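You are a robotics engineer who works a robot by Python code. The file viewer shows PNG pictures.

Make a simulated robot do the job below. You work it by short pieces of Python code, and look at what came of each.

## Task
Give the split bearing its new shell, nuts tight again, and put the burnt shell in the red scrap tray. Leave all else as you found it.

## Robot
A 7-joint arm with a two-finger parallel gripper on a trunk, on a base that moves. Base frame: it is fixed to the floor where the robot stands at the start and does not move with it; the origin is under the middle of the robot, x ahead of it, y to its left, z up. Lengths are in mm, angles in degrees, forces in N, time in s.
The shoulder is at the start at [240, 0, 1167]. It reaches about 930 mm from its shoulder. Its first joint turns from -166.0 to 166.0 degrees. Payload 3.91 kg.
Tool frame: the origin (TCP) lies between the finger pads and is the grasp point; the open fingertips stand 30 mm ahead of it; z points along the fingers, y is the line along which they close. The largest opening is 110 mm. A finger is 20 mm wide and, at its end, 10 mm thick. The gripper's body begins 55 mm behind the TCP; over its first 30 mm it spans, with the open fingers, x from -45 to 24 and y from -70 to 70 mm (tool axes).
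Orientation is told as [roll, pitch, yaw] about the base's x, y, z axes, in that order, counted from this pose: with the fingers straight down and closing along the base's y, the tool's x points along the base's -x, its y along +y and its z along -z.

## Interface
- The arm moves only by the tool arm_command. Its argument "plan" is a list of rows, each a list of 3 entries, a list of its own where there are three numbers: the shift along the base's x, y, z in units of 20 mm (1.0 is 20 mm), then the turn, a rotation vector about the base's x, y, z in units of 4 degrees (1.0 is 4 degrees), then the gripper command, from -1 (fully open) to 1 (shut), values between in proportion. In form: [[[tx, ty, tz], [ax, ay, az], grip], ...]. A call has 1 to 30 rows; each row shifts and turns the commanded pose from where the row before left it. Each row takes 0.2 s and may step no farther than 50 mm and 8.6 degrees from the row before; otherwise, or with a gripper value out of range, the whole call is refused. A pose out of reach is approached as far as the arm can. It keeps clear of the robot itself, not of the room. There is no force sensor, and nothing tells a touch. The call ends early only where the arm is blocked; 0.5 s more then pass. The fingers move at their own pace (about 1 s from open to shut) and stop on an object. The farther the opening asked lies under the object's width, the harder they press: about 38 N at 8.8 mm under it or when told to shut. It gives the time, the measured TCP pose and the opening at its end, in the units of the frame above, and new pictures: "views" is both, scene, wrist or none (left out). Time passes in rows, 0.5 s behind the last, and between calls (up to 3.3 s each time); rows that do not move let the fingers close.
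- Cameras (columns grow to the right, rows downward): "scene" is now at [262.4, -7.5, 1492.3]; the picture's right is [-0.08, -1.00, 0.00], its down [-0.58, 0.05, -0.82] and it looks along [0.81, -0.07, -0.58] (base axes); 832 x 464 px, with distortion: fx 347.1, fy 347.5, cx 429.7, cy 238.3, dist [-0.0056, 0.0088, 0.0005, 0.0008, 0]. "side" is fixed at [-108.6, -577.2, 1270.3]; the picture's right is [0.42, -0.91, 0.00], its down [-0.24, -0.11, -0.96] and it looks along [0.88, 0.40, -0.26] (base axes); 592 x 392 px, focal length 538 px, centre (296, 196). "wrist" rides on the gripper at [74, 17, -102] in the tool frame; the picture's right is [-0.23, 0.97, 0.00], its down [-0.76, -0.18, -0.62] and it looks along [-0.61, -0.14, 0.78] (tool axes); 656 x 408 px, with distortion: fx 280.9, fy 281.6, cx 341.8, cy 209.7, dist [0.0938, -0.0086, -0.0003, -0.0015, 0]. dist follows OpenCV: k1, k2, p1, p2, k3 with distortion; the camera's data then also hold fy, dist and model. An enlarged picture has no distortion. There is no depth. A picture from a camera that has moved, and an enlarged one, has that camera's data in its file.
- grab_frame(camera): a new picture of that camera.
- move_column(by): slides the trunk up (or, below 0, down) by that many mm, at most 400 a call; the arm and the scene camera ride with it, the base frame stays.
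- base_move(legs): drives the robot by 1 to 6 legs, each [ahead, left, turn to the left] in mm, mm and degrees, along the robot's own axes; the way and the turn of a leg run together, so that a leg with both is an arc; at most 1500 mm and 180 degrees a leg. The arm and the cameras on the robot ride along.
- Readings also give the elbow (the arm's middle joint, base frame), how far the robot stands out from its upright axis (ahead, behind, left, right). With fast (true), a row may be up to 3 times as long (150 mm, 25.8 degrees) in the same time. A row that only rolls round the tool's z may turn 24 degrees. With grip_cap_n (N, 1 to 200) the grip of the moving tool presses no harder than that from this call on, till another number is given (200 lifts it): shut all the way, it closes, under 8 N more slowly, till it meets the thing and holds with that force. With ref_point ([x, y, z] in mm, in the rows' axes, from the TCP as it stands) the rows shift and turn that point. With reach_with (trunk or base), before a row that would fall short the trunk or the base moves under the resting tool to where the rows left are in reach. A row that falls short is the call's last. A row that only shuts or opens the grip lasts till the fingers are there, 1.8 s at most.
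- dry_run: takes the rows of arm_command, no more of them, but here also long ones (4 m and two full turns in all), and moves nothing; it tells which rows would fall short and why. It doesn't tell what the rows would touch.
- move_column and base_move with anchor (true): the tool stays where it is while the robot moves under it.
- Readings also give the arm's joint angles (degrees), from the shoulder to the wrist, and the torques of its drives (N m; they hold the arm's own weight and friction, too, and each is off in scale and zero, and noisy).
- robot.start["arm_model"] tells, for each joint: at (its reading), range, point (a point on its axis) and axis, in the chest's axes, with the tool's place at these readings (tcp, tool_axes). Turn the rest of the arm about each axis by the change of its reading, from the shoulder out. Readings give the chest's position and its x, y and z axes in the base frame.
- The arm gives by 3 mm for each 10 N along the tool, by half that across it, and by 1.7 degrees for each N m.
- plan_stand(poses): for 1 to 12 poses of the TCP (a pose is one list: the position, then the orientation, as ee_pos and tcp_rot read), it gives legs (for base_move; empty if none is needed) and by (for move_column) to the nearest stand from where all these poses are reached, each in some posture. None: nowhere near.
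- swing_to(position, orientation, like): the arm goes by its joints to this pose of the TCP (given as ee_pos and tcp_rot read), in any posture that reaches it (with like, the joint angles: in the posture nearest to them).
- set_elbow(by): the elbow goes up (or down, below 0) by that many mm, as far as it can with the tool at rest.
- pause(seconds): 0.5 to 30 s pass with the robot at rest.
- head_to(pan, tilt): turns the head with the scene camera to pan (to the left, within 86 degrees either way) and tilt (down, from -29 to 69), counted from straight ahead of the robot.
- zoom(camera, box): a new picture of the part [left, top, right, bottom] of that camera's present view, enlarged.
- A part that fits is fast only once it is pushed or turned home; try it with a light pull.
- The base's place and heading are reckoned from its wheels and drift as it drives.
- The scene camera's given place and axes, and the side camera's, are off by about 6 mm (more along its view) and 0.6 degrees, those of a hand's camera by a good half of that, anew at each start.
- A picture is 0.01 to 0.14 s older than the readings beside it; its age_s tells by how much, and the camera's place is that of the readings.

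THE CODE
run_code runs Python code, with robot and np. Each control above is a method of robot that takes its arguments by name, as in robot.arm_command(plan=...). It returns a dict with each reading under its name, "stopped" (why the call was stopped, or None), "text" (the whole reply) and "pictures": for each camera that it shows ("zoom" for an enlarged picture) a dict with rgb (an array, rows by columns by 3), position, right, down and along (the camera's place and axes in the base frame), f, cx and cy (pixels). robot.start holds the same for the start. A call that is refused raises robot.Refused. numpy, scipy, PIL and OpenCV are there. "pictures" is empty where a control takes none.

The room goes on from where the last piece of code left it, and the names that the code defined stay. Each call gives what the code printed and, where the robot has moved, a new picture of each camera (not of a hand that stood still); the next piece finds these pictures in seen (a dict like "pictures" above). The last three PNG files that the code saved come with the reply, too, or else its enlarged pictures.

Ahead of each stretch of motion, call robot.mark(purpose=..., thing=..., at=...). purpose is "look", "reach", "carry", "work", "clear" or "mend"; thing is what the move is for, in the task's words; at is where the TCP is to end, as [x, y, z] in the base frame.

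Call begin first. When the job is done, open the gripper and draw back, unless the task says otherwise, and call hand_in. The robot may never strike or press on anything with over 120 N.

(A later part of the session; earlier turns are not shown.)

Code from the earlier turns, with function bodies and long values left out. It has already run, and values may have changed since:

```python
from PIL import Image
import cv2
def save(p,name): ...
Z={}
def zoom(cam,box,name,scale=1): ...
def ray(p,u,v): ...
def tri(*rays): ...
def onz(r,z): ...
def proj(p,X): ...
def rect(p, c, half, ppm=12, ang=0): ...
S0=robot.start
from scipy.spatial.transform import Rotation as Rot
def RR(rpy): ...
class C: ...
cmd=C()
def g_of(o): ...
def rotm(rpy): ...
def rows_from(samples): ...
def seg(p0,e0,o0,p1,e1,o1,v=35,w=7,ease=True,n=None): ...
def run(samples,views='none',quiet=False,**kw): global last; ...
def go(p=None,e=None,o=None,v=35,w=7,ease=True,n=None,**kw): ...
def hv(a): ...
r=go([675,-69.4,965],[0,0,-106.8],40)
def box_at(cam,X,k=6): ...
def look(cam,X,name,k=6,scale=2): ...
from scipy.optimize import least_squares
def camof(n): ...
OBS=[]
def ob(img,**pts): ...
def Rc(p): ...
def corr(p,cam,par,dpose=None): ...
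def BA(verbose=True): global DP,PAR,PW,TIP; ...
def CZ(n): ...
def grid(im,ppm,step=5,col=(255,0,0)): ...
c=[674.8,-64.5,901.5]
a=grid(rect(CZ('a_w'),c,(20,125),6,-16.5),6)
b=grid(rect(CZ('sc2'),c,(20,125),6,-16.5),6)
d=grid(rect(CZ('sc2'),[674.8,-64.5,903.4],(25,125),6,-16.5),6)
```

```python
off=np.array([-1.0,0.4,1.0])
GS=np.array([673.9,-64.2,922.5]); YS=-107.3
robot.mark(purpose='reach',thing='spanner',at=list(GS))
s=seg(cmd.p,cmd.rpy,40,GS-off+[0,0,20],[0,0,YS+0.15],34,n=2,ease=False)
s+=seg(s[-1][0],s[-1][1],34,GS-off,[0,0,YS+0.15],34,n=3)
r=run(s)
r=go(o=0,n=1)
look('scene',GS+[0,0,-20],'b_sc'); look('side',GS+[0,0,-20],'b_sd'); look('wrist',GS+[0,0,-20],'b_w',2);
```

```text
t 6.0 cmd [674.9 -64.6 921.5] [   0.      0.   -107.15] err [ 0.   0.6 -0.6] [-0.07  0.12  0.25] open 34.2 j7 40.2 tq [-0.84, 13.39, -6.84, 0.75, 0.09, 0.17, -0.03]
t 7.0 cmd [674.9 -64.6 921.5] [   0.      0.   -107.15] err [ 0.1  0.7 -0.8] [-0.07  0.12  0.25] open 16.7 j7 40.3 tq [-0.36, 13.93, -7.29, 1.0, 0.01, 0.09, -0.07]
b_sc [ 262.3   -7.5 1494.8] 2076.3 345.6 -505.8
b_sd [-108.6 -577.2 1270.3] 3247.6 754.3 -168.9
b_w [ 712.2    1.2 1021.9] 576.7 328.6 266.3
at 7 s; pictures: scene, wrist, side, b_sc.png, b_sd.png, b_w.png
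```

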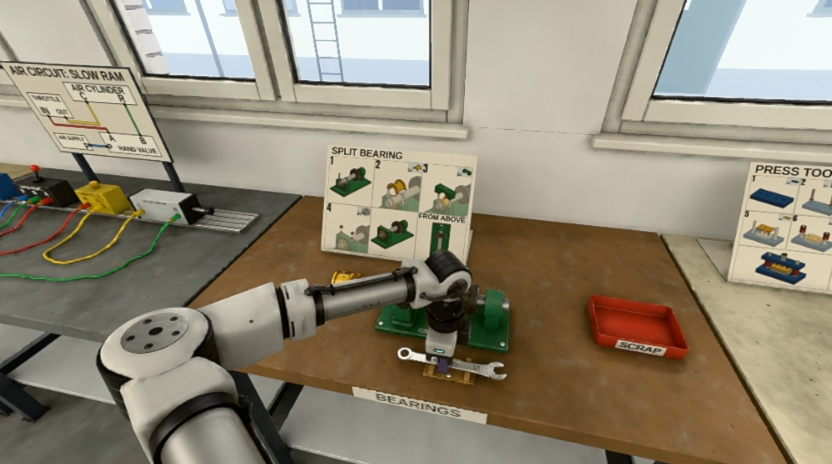

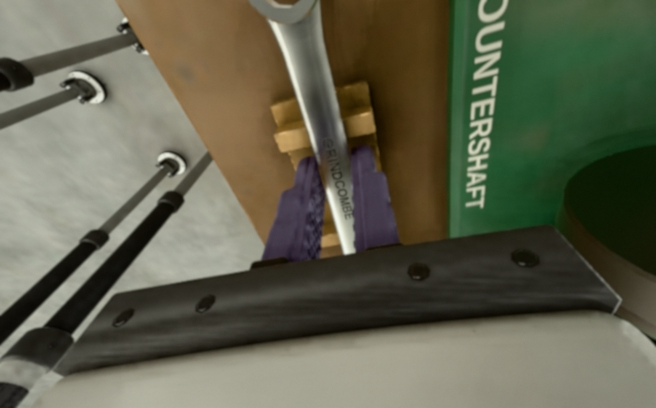

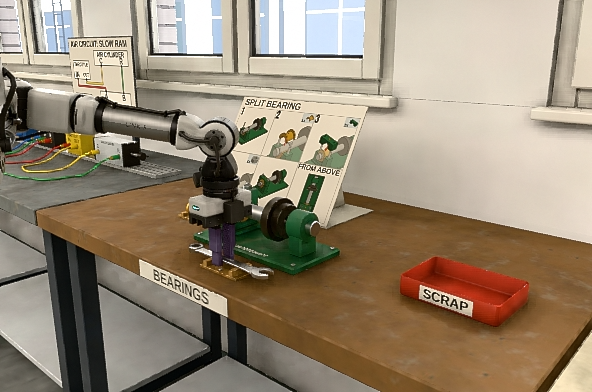

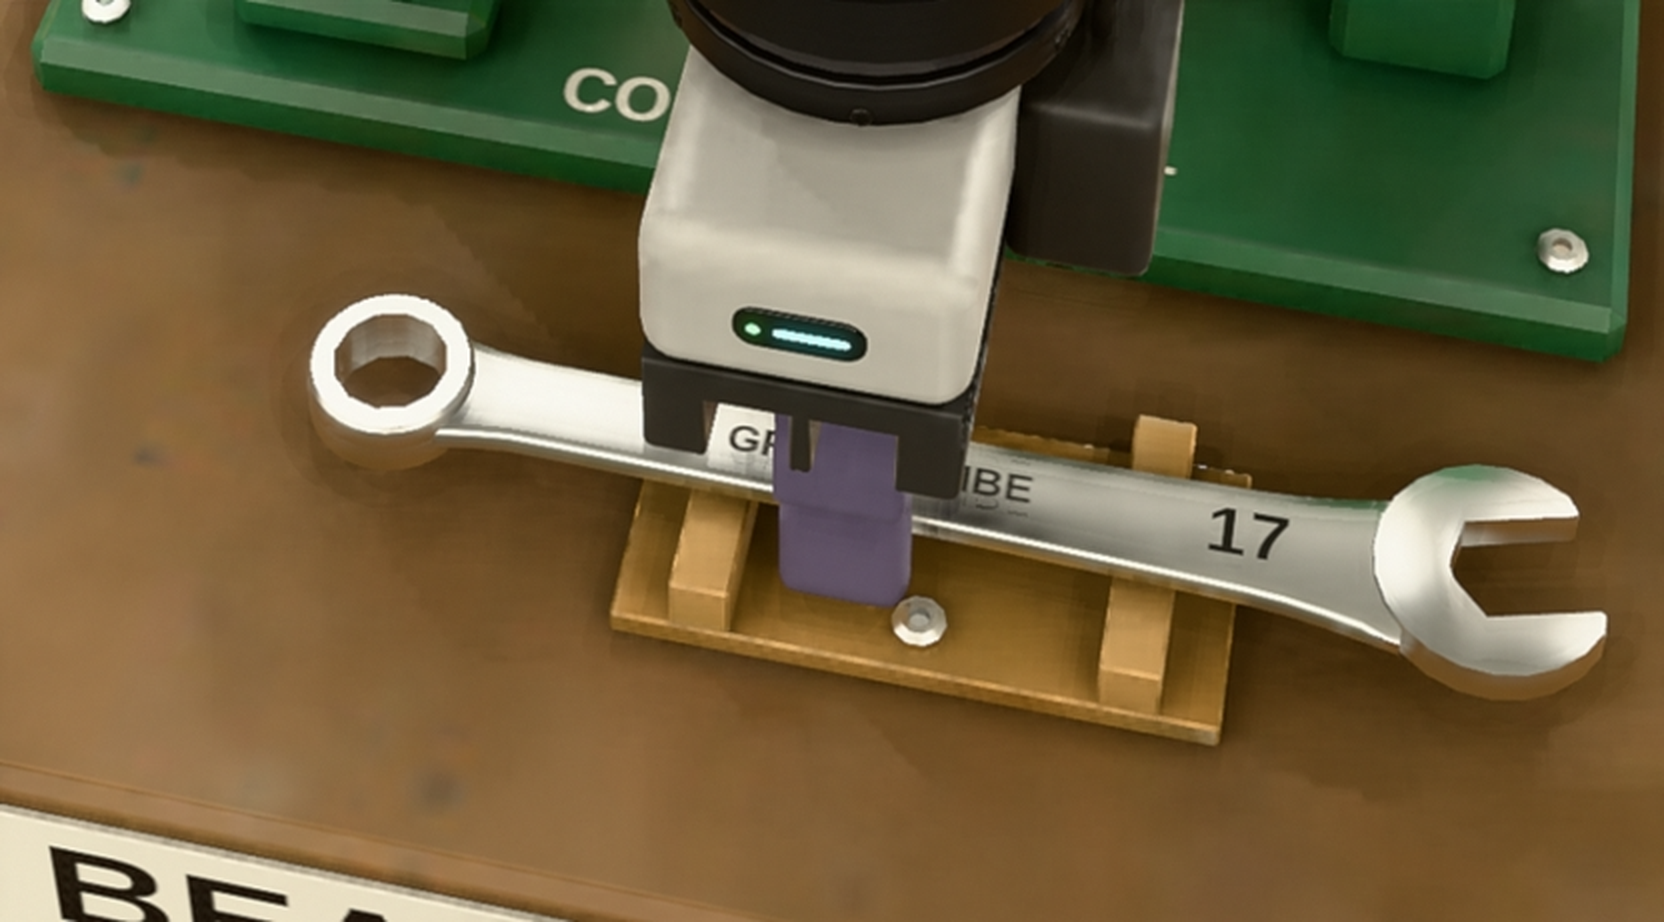

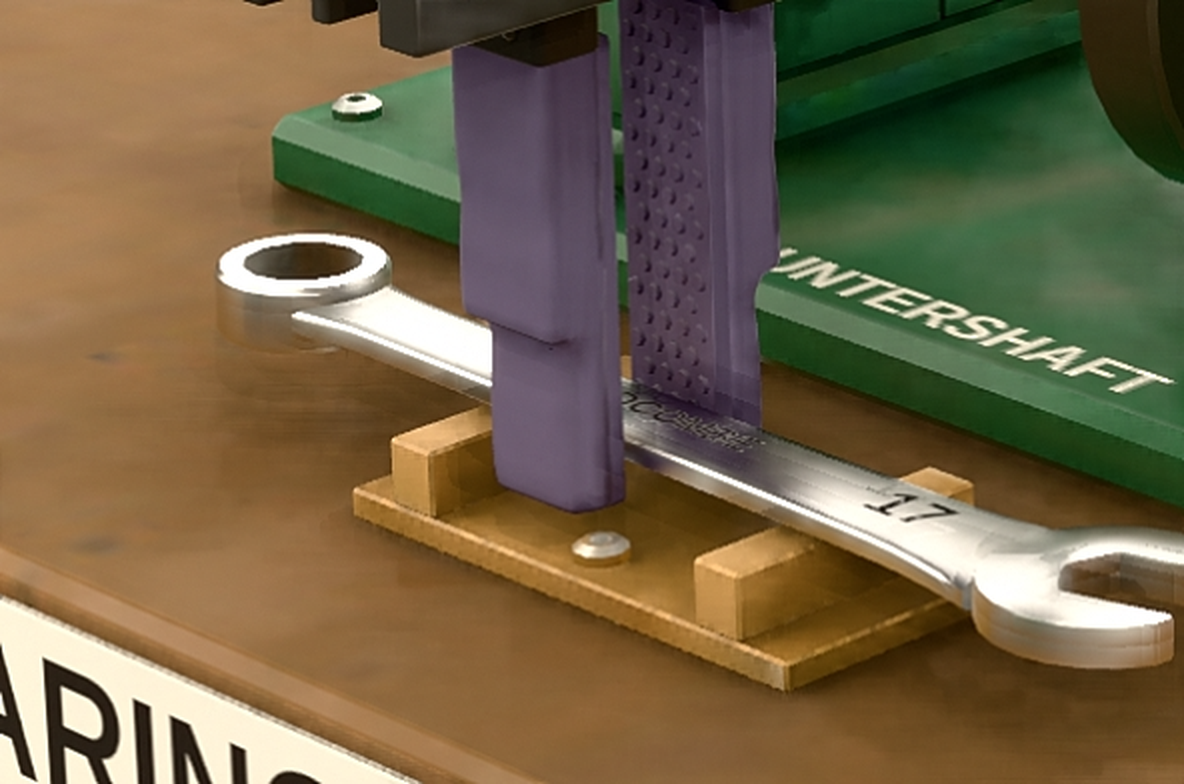

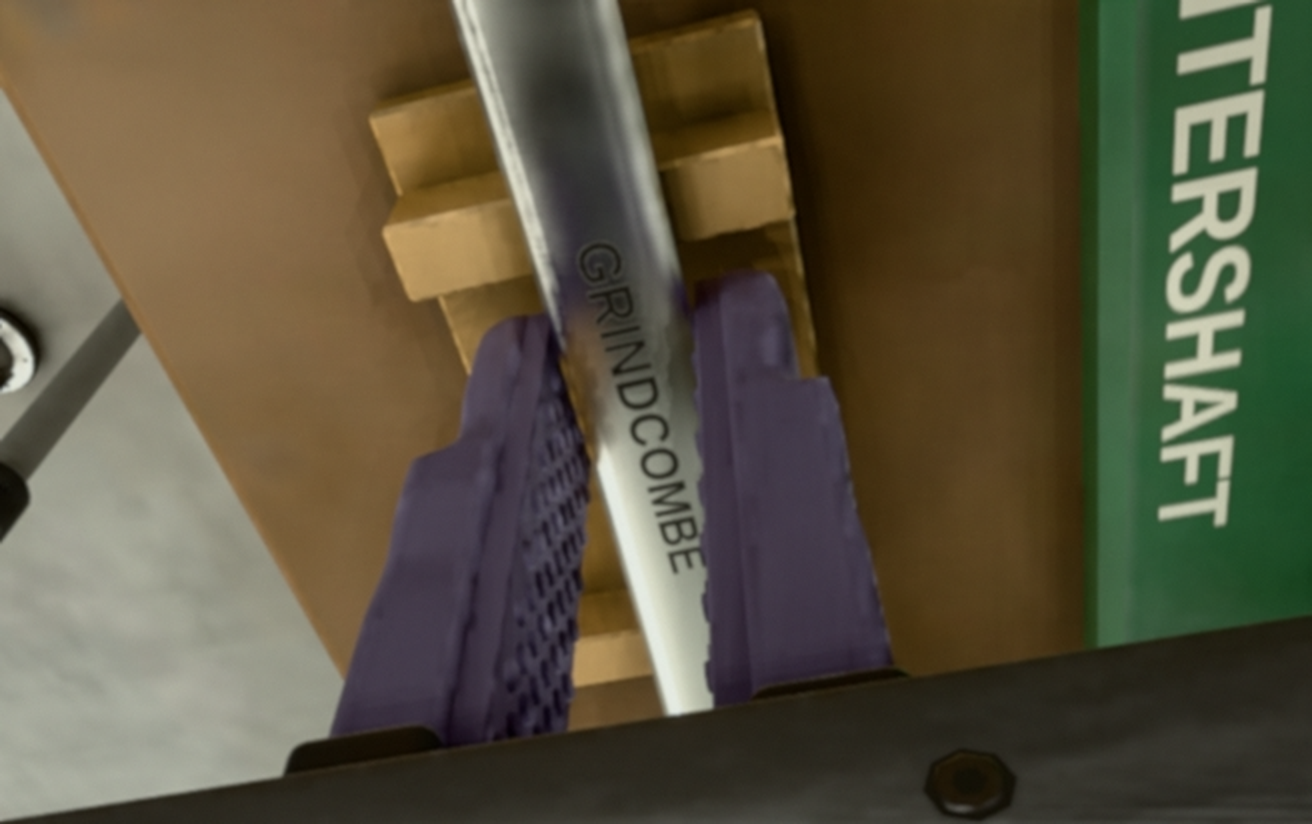

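```python
ob('b_sc',rscr=(919,619),scrR=(1563,248),rail1a=(670,587),rail2b=(1161,680),plateR=(1220,727),plateL=(611,612),ringb=(390,362),jawAb=(1578,517),jawBb=(1606,613))
ob('b_sd',rscr=(601,540),scrL=(356,100),rail1a=(392,438),rail2a=(695,559),plateR=(787,663),ringb=(304,260),jawBb=(1172,618),Tmm=(624,501))
ob('b_w',rail1a=(384,232),rail1b=(411,301),r1far=(793,215),plateL=(371,117))
OBS[:]=[o for o in OBS if o[1]!='jawAb']
BA()
def toolof(p):
    d=DP.get(tuple(p['ee']),np.zeros(6)); return p['ee']+d[:3],Rot.from_rotvec(d[3:],degrees=True).as_matrix()@RR(p['rot'])
a=grid(rect(CZ('b_sc'),[645,-165,903.5],25,16),16)
b=grid(rect(CZ('sc1'),[*PW['studN'][:2],992],20,20),20);c=grid(rect(CZ('sc1'),[*PW['studF'][:2],992],20,20),20)
Image.fromarray(a).save('r1.png');Image.fromarray(np.hstack([b,c])).save('r2.png')
# nut corners
for nm,prs in {'N':[((790,472),(299,268)),((843,459),(349,262)),((748,435),(263,258))],'F':[((902,195),(610,197)),((949,186),(660,194)),((861,166),(576,186))]}.items():
    for a,b in prs: print(nm,tri(ray(CZ('sc1'),a[0]/2,a[1]/2),ray(CZ('sd1'),b[0]/2,b[1]/2)))
```

```text
{'scene': array([-0.15, -2.05,  3.29, -0.26, -0.35,  0.1 ]), 'side': array([-3.37, -5.3 , -5.09, -0.17, -0.09, -0.3 ]), 'wrist': array([ 2.63, -0.27, -4.21, -0.02, -0.1 , -0.49])} [-0.21  0.84  0.12]
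[array([-0.22, -0.13,  0.04, -0.  ,  0.01, -0.03]), array([ 0.01,  0.72, -0.57,  0.02, -0.  , -0.01]), array([ 0.21, -0.52,  0.42, -0.01, -0.01, -0.03])]
  res sc2 jawA [ 0.92 -1.59]
  res sd2 jawA [-1.3   0.92]
  res w0a Tpm [2.87 7.27]
  res w0a Tmm [0.45 3.01]
  res w0a studN [-0.46  3.69]
  res w0a capNL [-0.01 -3.73]
  res a_w r1far [ 0.17 -1.9 ]
  res a_w Tpm [-0.67 -2.19]
  res a_w Tmm [-2.02 -3.17]
  res a_sd Tmm [-1.58 -0.86]
  res b_sd Tmm [1.86 0.62]
botNL [786.11  32.71 906.07]
botNR [776.62  -0.19 906.38]
capFL [882.37   3.9  982.52]
capFR [872.82 -30.15 982.52]
capNL [785.51  32.43 982.63]
capNR [776.11  -1.   982.42]
jawA [ 653.5  -177.85  902.51]
jawB [ 634.96 -176.92  903.22]
jawBb [ 637.38 -178.06  902.98]
oil [829.49   1.31 985.3 ]
plateL [661.6  -22.02 885.51]
plateR [ 633.56 -116.77  885.62]
r1far [701.38 -54.09 896.08]
r2far [ 681.26 -120.7   896.78]
rail1a [658.6  -31.58 896.42]
rail1b [655.91 -40.66 896.54]
rail2a [638.59 -98.28 896.51]
rail2b [ 635.8  -107.36  896.53]
ring [697.22  12.96 904.77]
ringb [698.62  12.26 904.71]
rscr [654.52 -71.6  888.61]
scrL [787.61  63.72 896.34]
scrR [ 710.88 -190.14  897.39]
shFlL [911.   190.1  892.17]
shFlR [896.5  144.31 892.64]
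shHole [930.   159.26 913.32]
shPlateNR [876.33 132.07 883.97]
shScrew [896.57 168.81 886.19]
splitNL [785.75  32.53 949.39]
splitNR [775.87  -1.11 949.79]
studF [864.89  -9.35 996.41]
studN [793.47  11.8  996.5 ]
N (array([786.86,  12.93, 988.82]), [np.float64(1.9680118958044013), np.float64(1.968011895804447)])
N (array([787.78,   3.59, 990.58]), [np.float64(2.233760121434594), np.float64(2.233760121434663)])
N (array([792.56,  21.49, 989.83]), [np.float64(0.5679754107992555), np.float64(0.5679754107990641)])
F (array([858.64,  -8.06, 987.66]), [np.float64(1.1744249240478921), np.float64(1.174424924047922)])
F (array([860.06, -17.19, 988.56]), [np.float64(1.6845220486099597), np.float64(1.684522048609746)])
F (array([863.9 ,   0.42, 988.81]), [np.float64(0.6955491732858197), np.float64(0.6955491732858226)])
at 7 s; pictures: r1.png, r2.png
```

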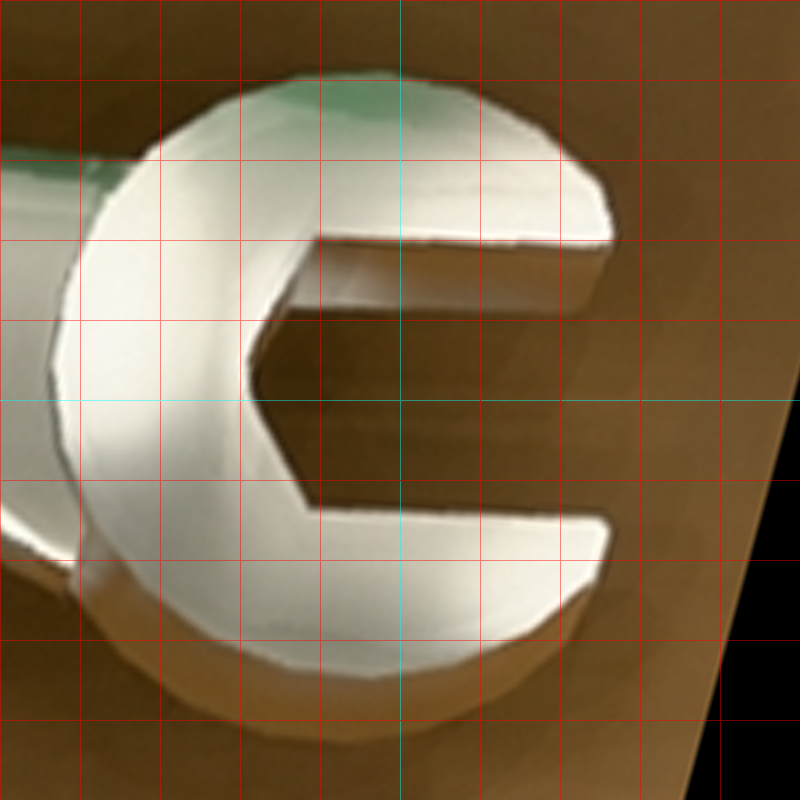

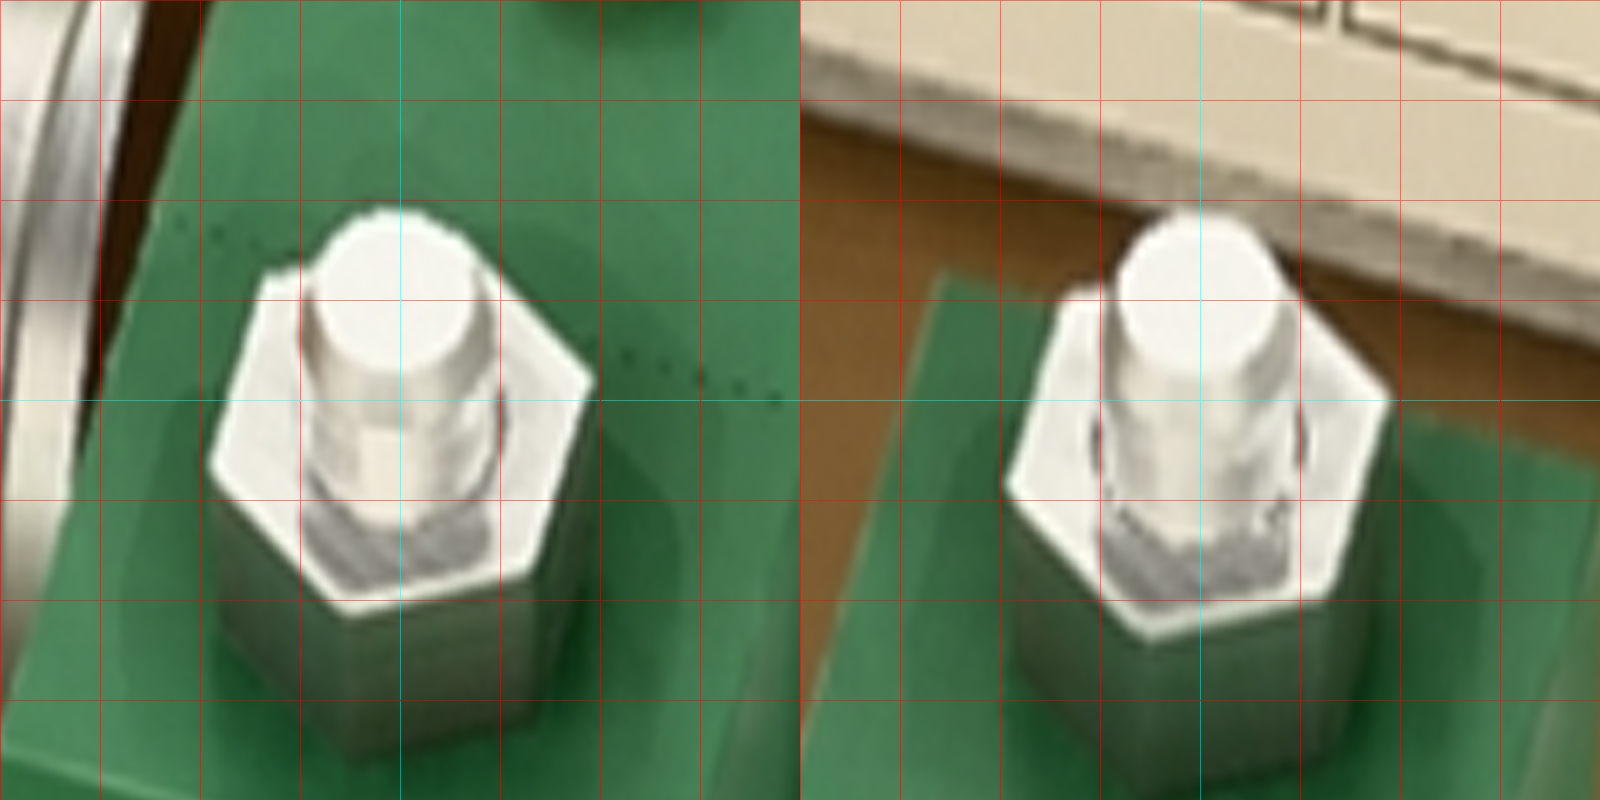

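```python
from scipy.interpolate import PchipInterpolator
def path(wps,v=35,w=6.5,start=None):
    # wps: list of (pos,rpy,opening[,speed]); smooth path from the commanded pose
    st=(cmd.p,cmd.rpy,cmd.open) if start is None else start
    A=[np.concatenate([st[0],st[1],[st[2]]])]; T=[0]
    for wp in wps:
        a=np.concatenate([np.array(wp[0],float),np.array(wp[1],float),[wp[2]]]); vv=wp[3] if len(wp)>3 else v
        d=a-A[-1]; pure=np.linalg.norm(d[:3])<1e-6
        T.append(T[-1]+max(np.linalg.norm(d[:3])/vv,np.linalg.norm(d[3:6])/w,0.7)); A.append(a)
    A=np.array(A);T=np.array(T); f=PchipInterpolator(T,A,axis=0) if len(T)>2 else (lambda t:A[0]+(A[1]-A[0])*(np.array(t)/T[-1])[...,None])
    n=int(np.ceil(T[-1]))
    while True:
        t=np.arange(n+1)/n; s=0.7*t+0.3*(3*t*t-2*t**3); Q=f(s*T[-1]); D=np.diff(Q,axis=0)
        if np.linalg.norm(D[:,:3],axis=1).max()<48 and np.linalg.norm(D[:,3:6],axis=1).max()<8.4: break
        n+=1
    return [(q[:3],q[3:6],float(q[6])) for q in Q[1:]]
Tb,Rb=toolof(Z['b_sc'])
JT=Rb.T@(np.array([646.95,-165.5,899.2])-Tb); MOFF=-91.8-Z['b_sc']['rot'][2]
print(JT,MOFF)
N=PW['studN'].copy(); F=PW['studF'].copy(); ZC=982.5
def sp_pose(nut,mouth,back,z):
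    yaw=mouth-MOFF; J=np.array([nut[0],nut[1],z])-back*hv(mouth)
    return J-RR([0,0,yaw])@JT,np.array([0,0,yaw])
p,e=sp_pose(N,-77,28,989.0); print(p,e)
robot.mark(purpose='carry',thing='spanner to the near nut',at=list(p))
s=path([(cmd.p+[0,0,25],cmd.rpy,0,18),([700,20,1018],[0,0,-101],0),([765,142,1035],[0,0,-93],0),(p,e,0,15)])
r=run(s)
look('scene',N+[0,15,-5],'c_sc'); look('side',N+[0,15,-5],'c_sd');
```

```text
[-104.89    2.42   22.12] 15.100000000000009
[ 788.6   143.99 1011.12] [  0.    0.  -92.1]
t 9.6 cmd [ 788.6   143.99 1011.12] [  0.    0.  -92.1] err [-0.9   0.21  0.78] [-0.1  0.1 -0.2] open 0.1 j7 63.6 tq [-0.85, 17.32, -7.69, 0.54, 0.06, 0.19, -0.1]
c_sc [ 262.6   -7.4 1492.2] 2051.8 636.2 -63.2
c_sd [-108.6 -577.2 1270.3] 3220.2 795.3 234.9
at 10 s; pictures: scene, wrist, side, c_sc.png, c_sd.png
```

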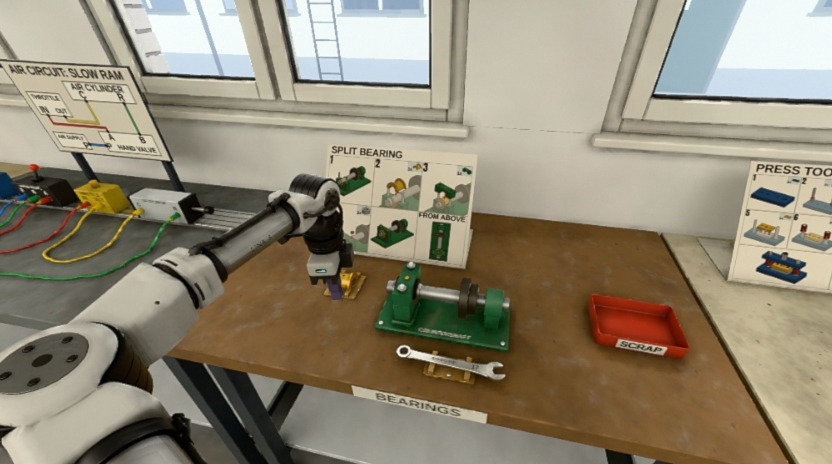

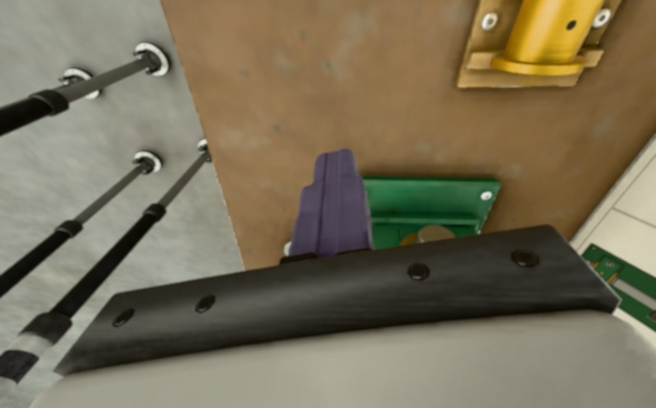

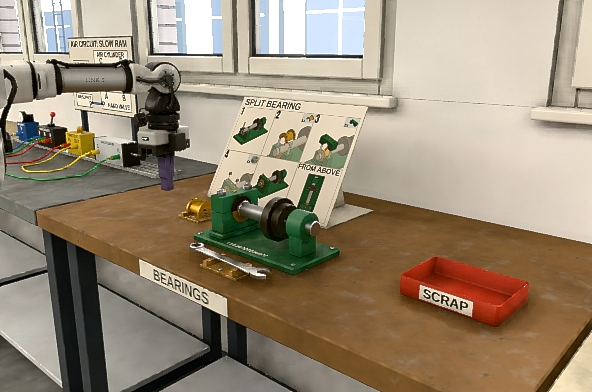

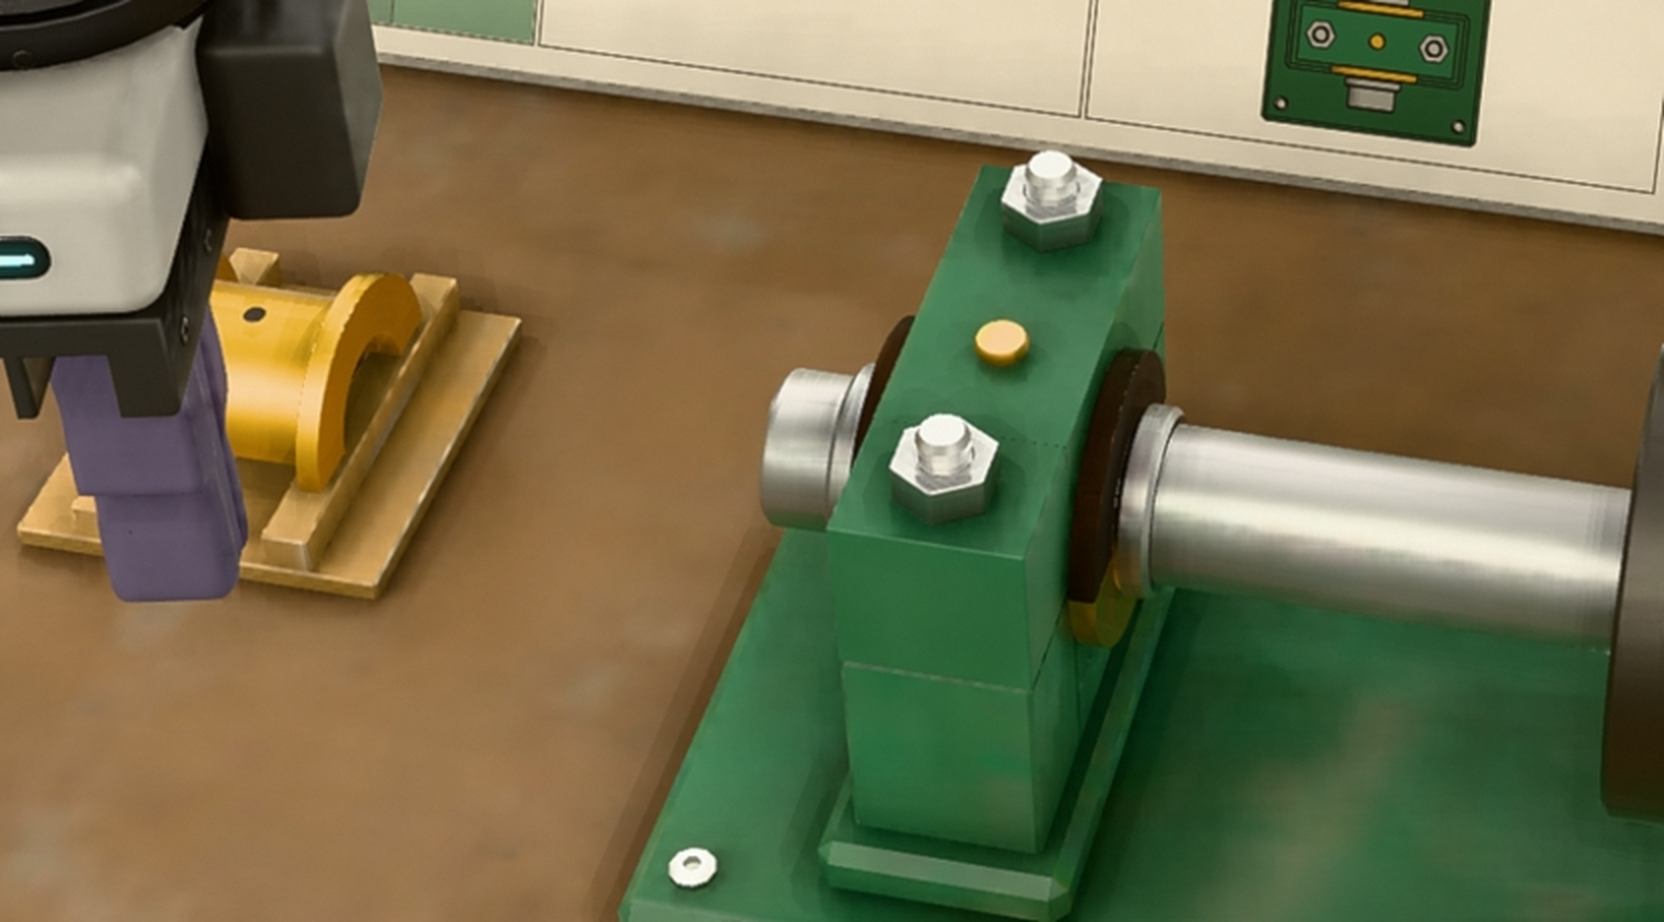

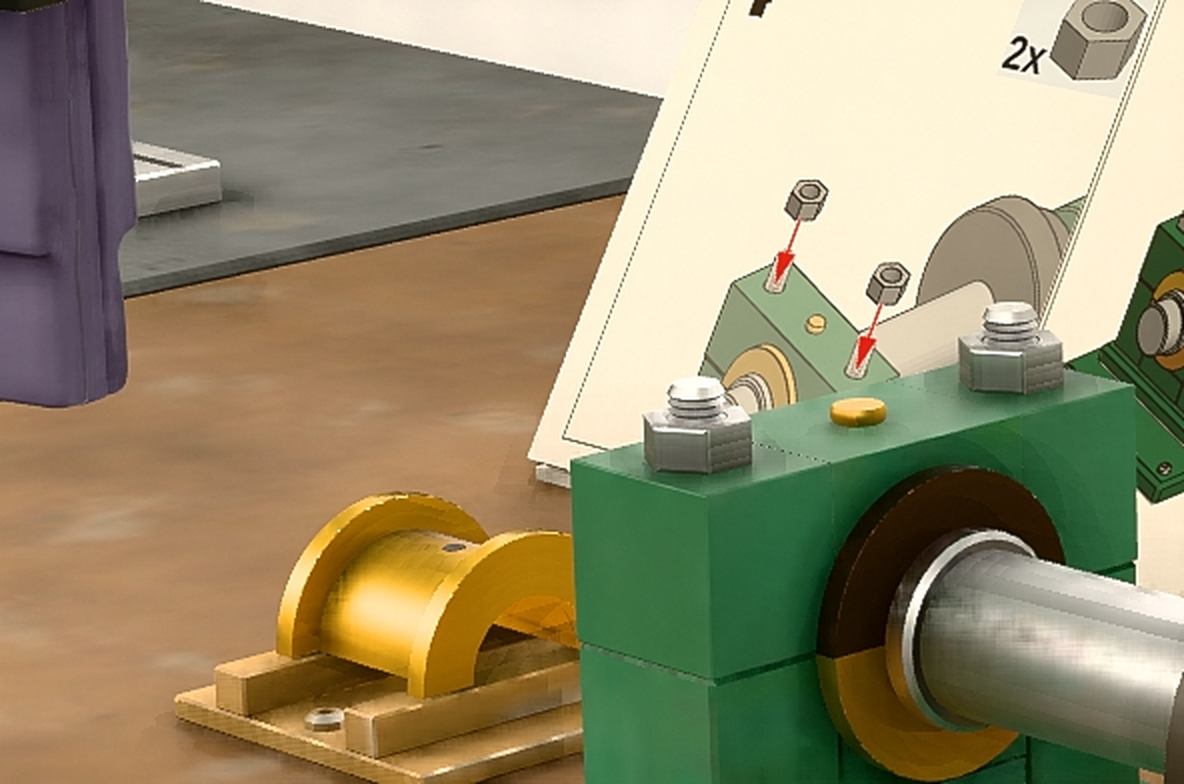

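```python
look('scene',[672,-78,900],'d_sc'); look('side',[672,-78,900],'d_sd');
c=[674.8,-64.5,901.5]
a=grid(rect(CZ('sc2'),c,(28,125),6,-16.5),6); b=grid(rect(CZ('b_sc'),c,(28,125),6,-16.5),6); d=grid(rect(CZ('d_sc'),c,(28,125),6,-16.5),6)
Image.fromarray(np.vstack([a,b,d])).save('r1.png')
print(last['text'])
```

```text
d_sc [ 262.6   -7.4 1492.2] 2049.7 305.1 -499.3
d_sd [-108.6 -577.2 1270.3] 3247.6 718.2 -187.0
time: 9.6
ee_pos: [787.7, 144.2, 1011.9]
tcp_rot: [-0.1, -0.1, -92.3]
opening: 0.1
joint angles: [-58.7, 97.8, 90.9, 87.5, -98.0, -89.5, 63.6]
joint torques: [-0.85, 17.32, -7.69, 0.54, 0.06, 0.19, -0.1]
elbow: [451.2, 289.0, 1214.4]
joints allow a turn about the tool's z of: [100.0, -240.0]
trunk travel left (down, up): [-682.0, 0.0]
robot x, y, heading: [-0.4, -2.5, -0.1]
stands out: [845.0, 340.0, 356.0, 340.0]
chest position: [141.1, -0.3, 1167.4]
chest axes: [[1.0, 0.0, -0.0002], [0.0, 1.0, -0.0001], [0.0002, 0.0001, 1.0]]
head pan, tilt: [-4.6, 35.4]
at 10 s; pictures: d_sc.png, d_sd.png, r1.png
```

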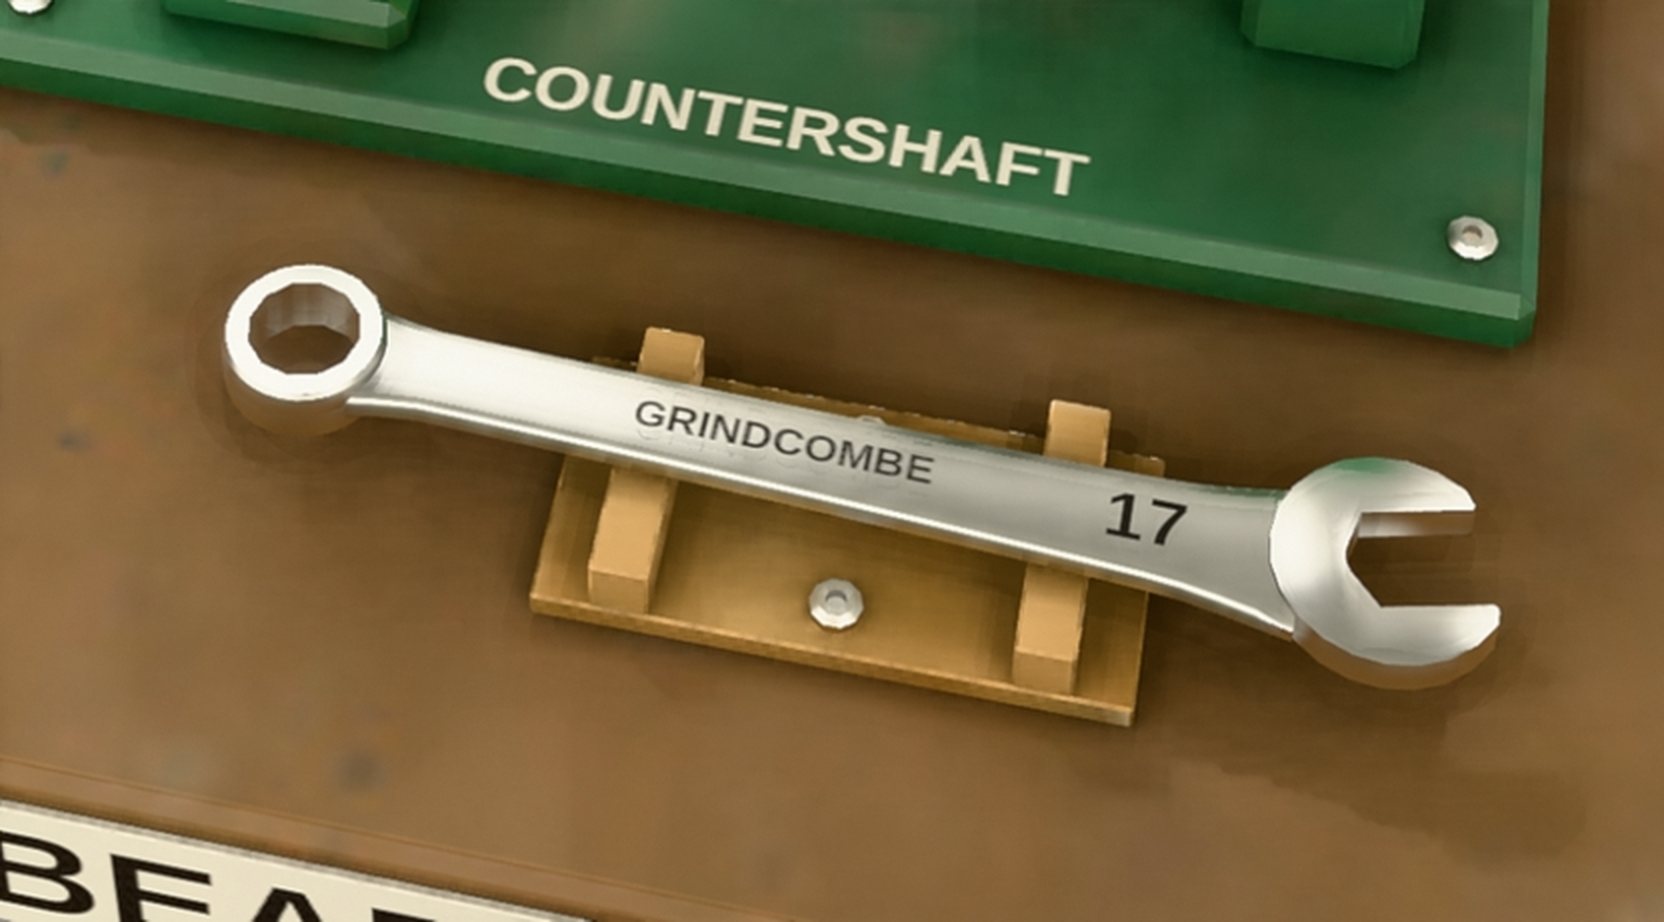

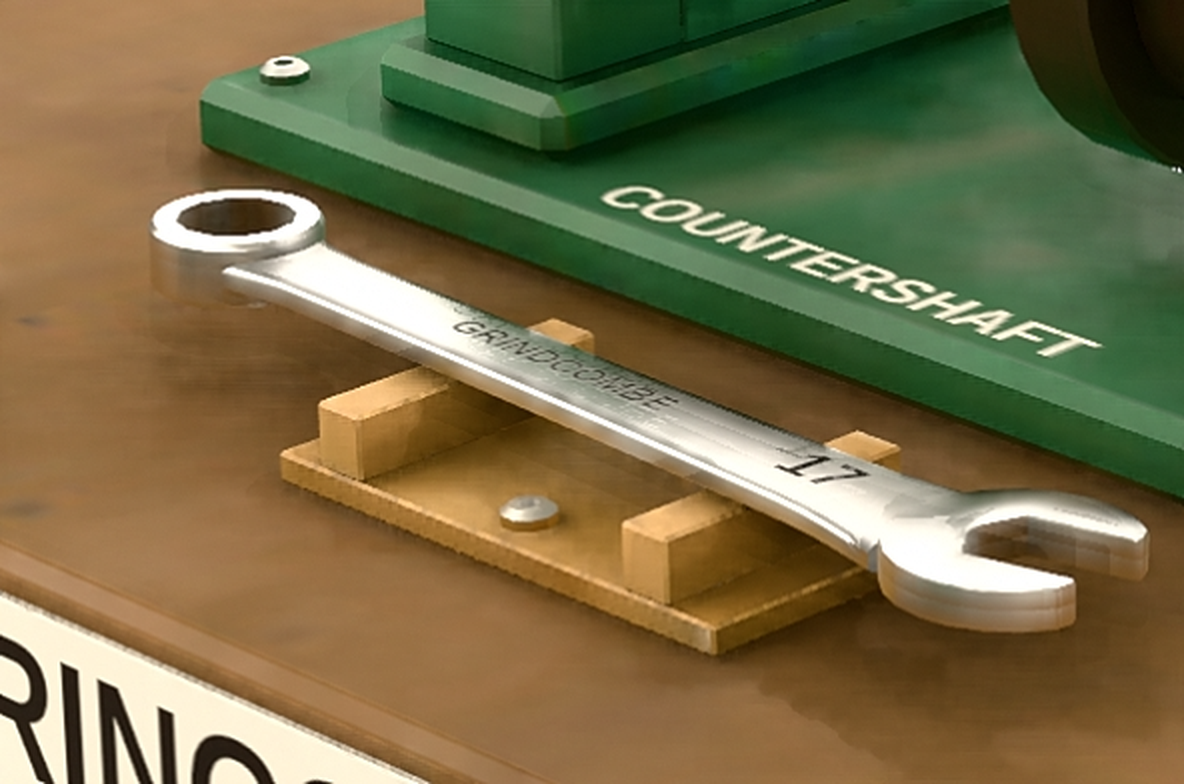

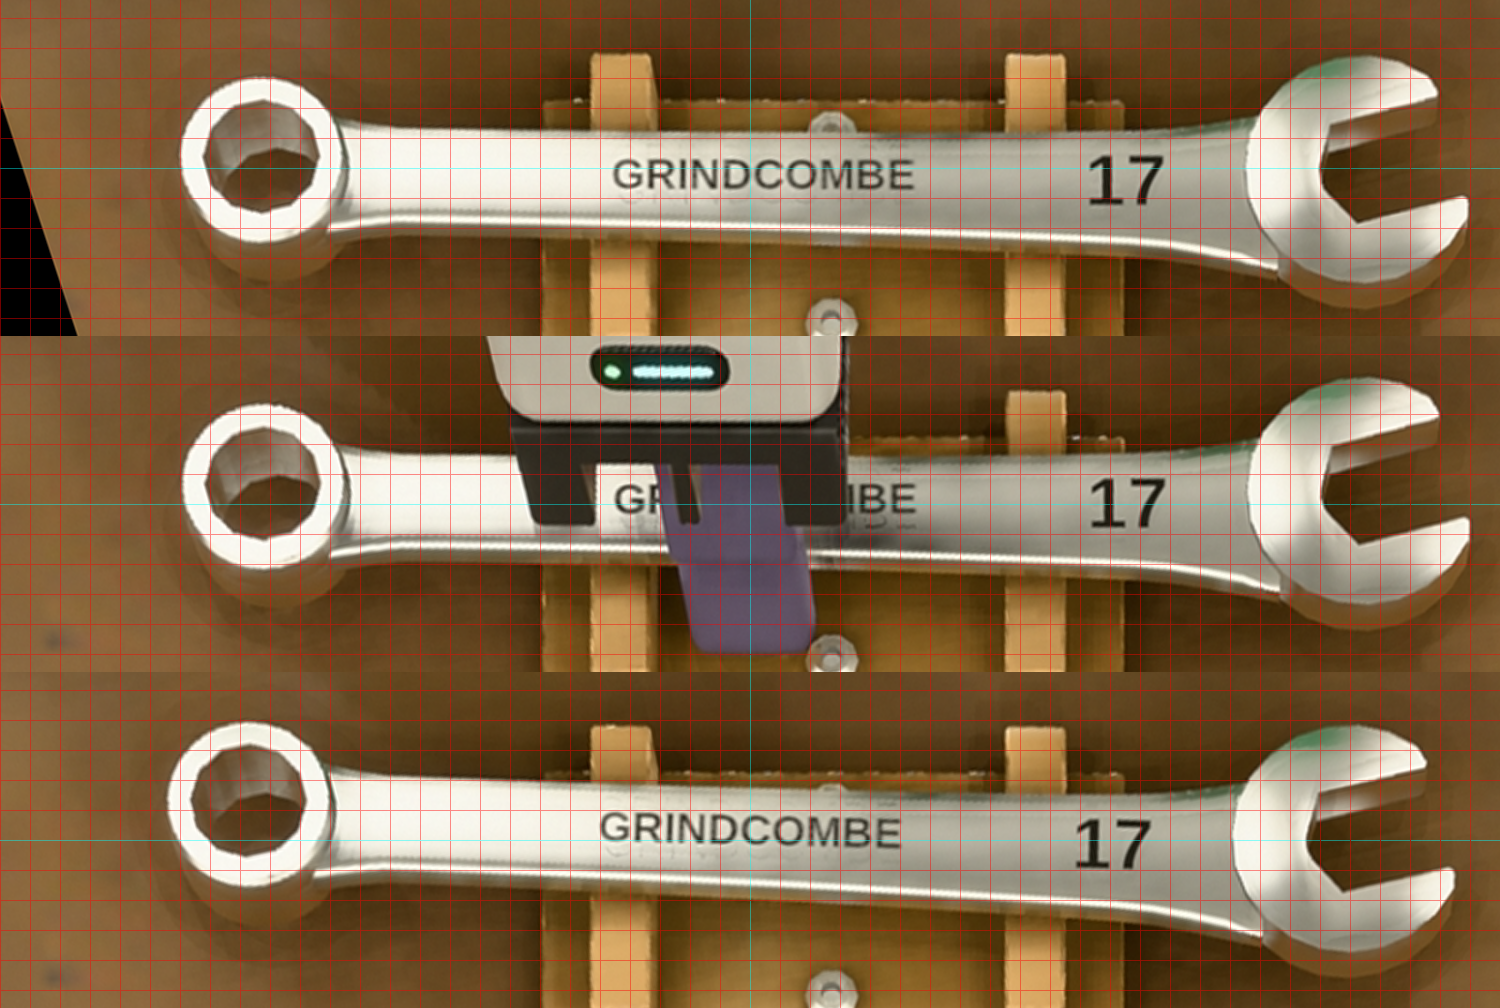

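```python
print(len(s)); print(np.array([x[0] for x in s[:4]]))
GS=np.array([672.9,-71.8,921.0]); YS=-108.3
robot.mark(purpose='mend',thing='spanner',at=list(GS))
s=path([([735,80,1015],[0,0,-98],20),(GS+[4,12,45],[0,0,YS],32),(GS+[0,0,20],[0,0,YS],32,18),(GS,[0,0,YS],32,10)])
r=run(s)
r=go(o=0,n=1)
r=go(cmd.p+[0,0,5],n=3)
look('scene',GS+[0,0,-20],'e_sc'); look('side',GS+[0,0,-20],'e_sd'); look('wrist',GS+[0,0,-20],'e_w',3);
```

```text
11
[[ 674.9   -64.6   934.82]
 [ 675.19  -63.47  952.34]
 [ 680.35  -44.14  977.98]
 [ 690.49   -8.84 1004.8 ]]
t 12.2 cmd [672.9 -71.8 921. ] [   0.     0.  -108.3] err [0.1 0.5 0.1] [-0.13 -0.06  0.1 ] open 31.1 j7 40.3 tq [-0.81, 13.7, -7.3, 1.01, 0.06, 0.18, -0.01]
t 13.0 cmd [672.9 -71.8 921. ] [   0.     0.  -108.3] err [0.1 0.6 0.1] [-0.13 -0.06  0.2 ] open 17.2 j7 40.3 tq [-0.53, 13.81, -7.29, 1.49, -0.01, 0.08, -0.05]
t 13.9 cmd [672.9 -71.8 926. ] [   0.     0.  -108.3] err [-0.7  0.3 -1.3] [0.  0.  0.1] open 17.2 j7 40.4 tq [-0.38, 14.39, -7.85, 1.19, -0.11, 0.04, -0.05]
e_sc [ 262.5   -7.5 1494.7] 2076.3 321.7 -511.8
e_sd [-108.6 -577.2 1270.3] 3220.2 729.5 -177.7
e_w [ 712.6   -6.8 1026.4] 853.8 331.1 312.1
at 14 s; pictures: scene, wrist, side, e_sc.png, e_sd.png, e_w.png
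```

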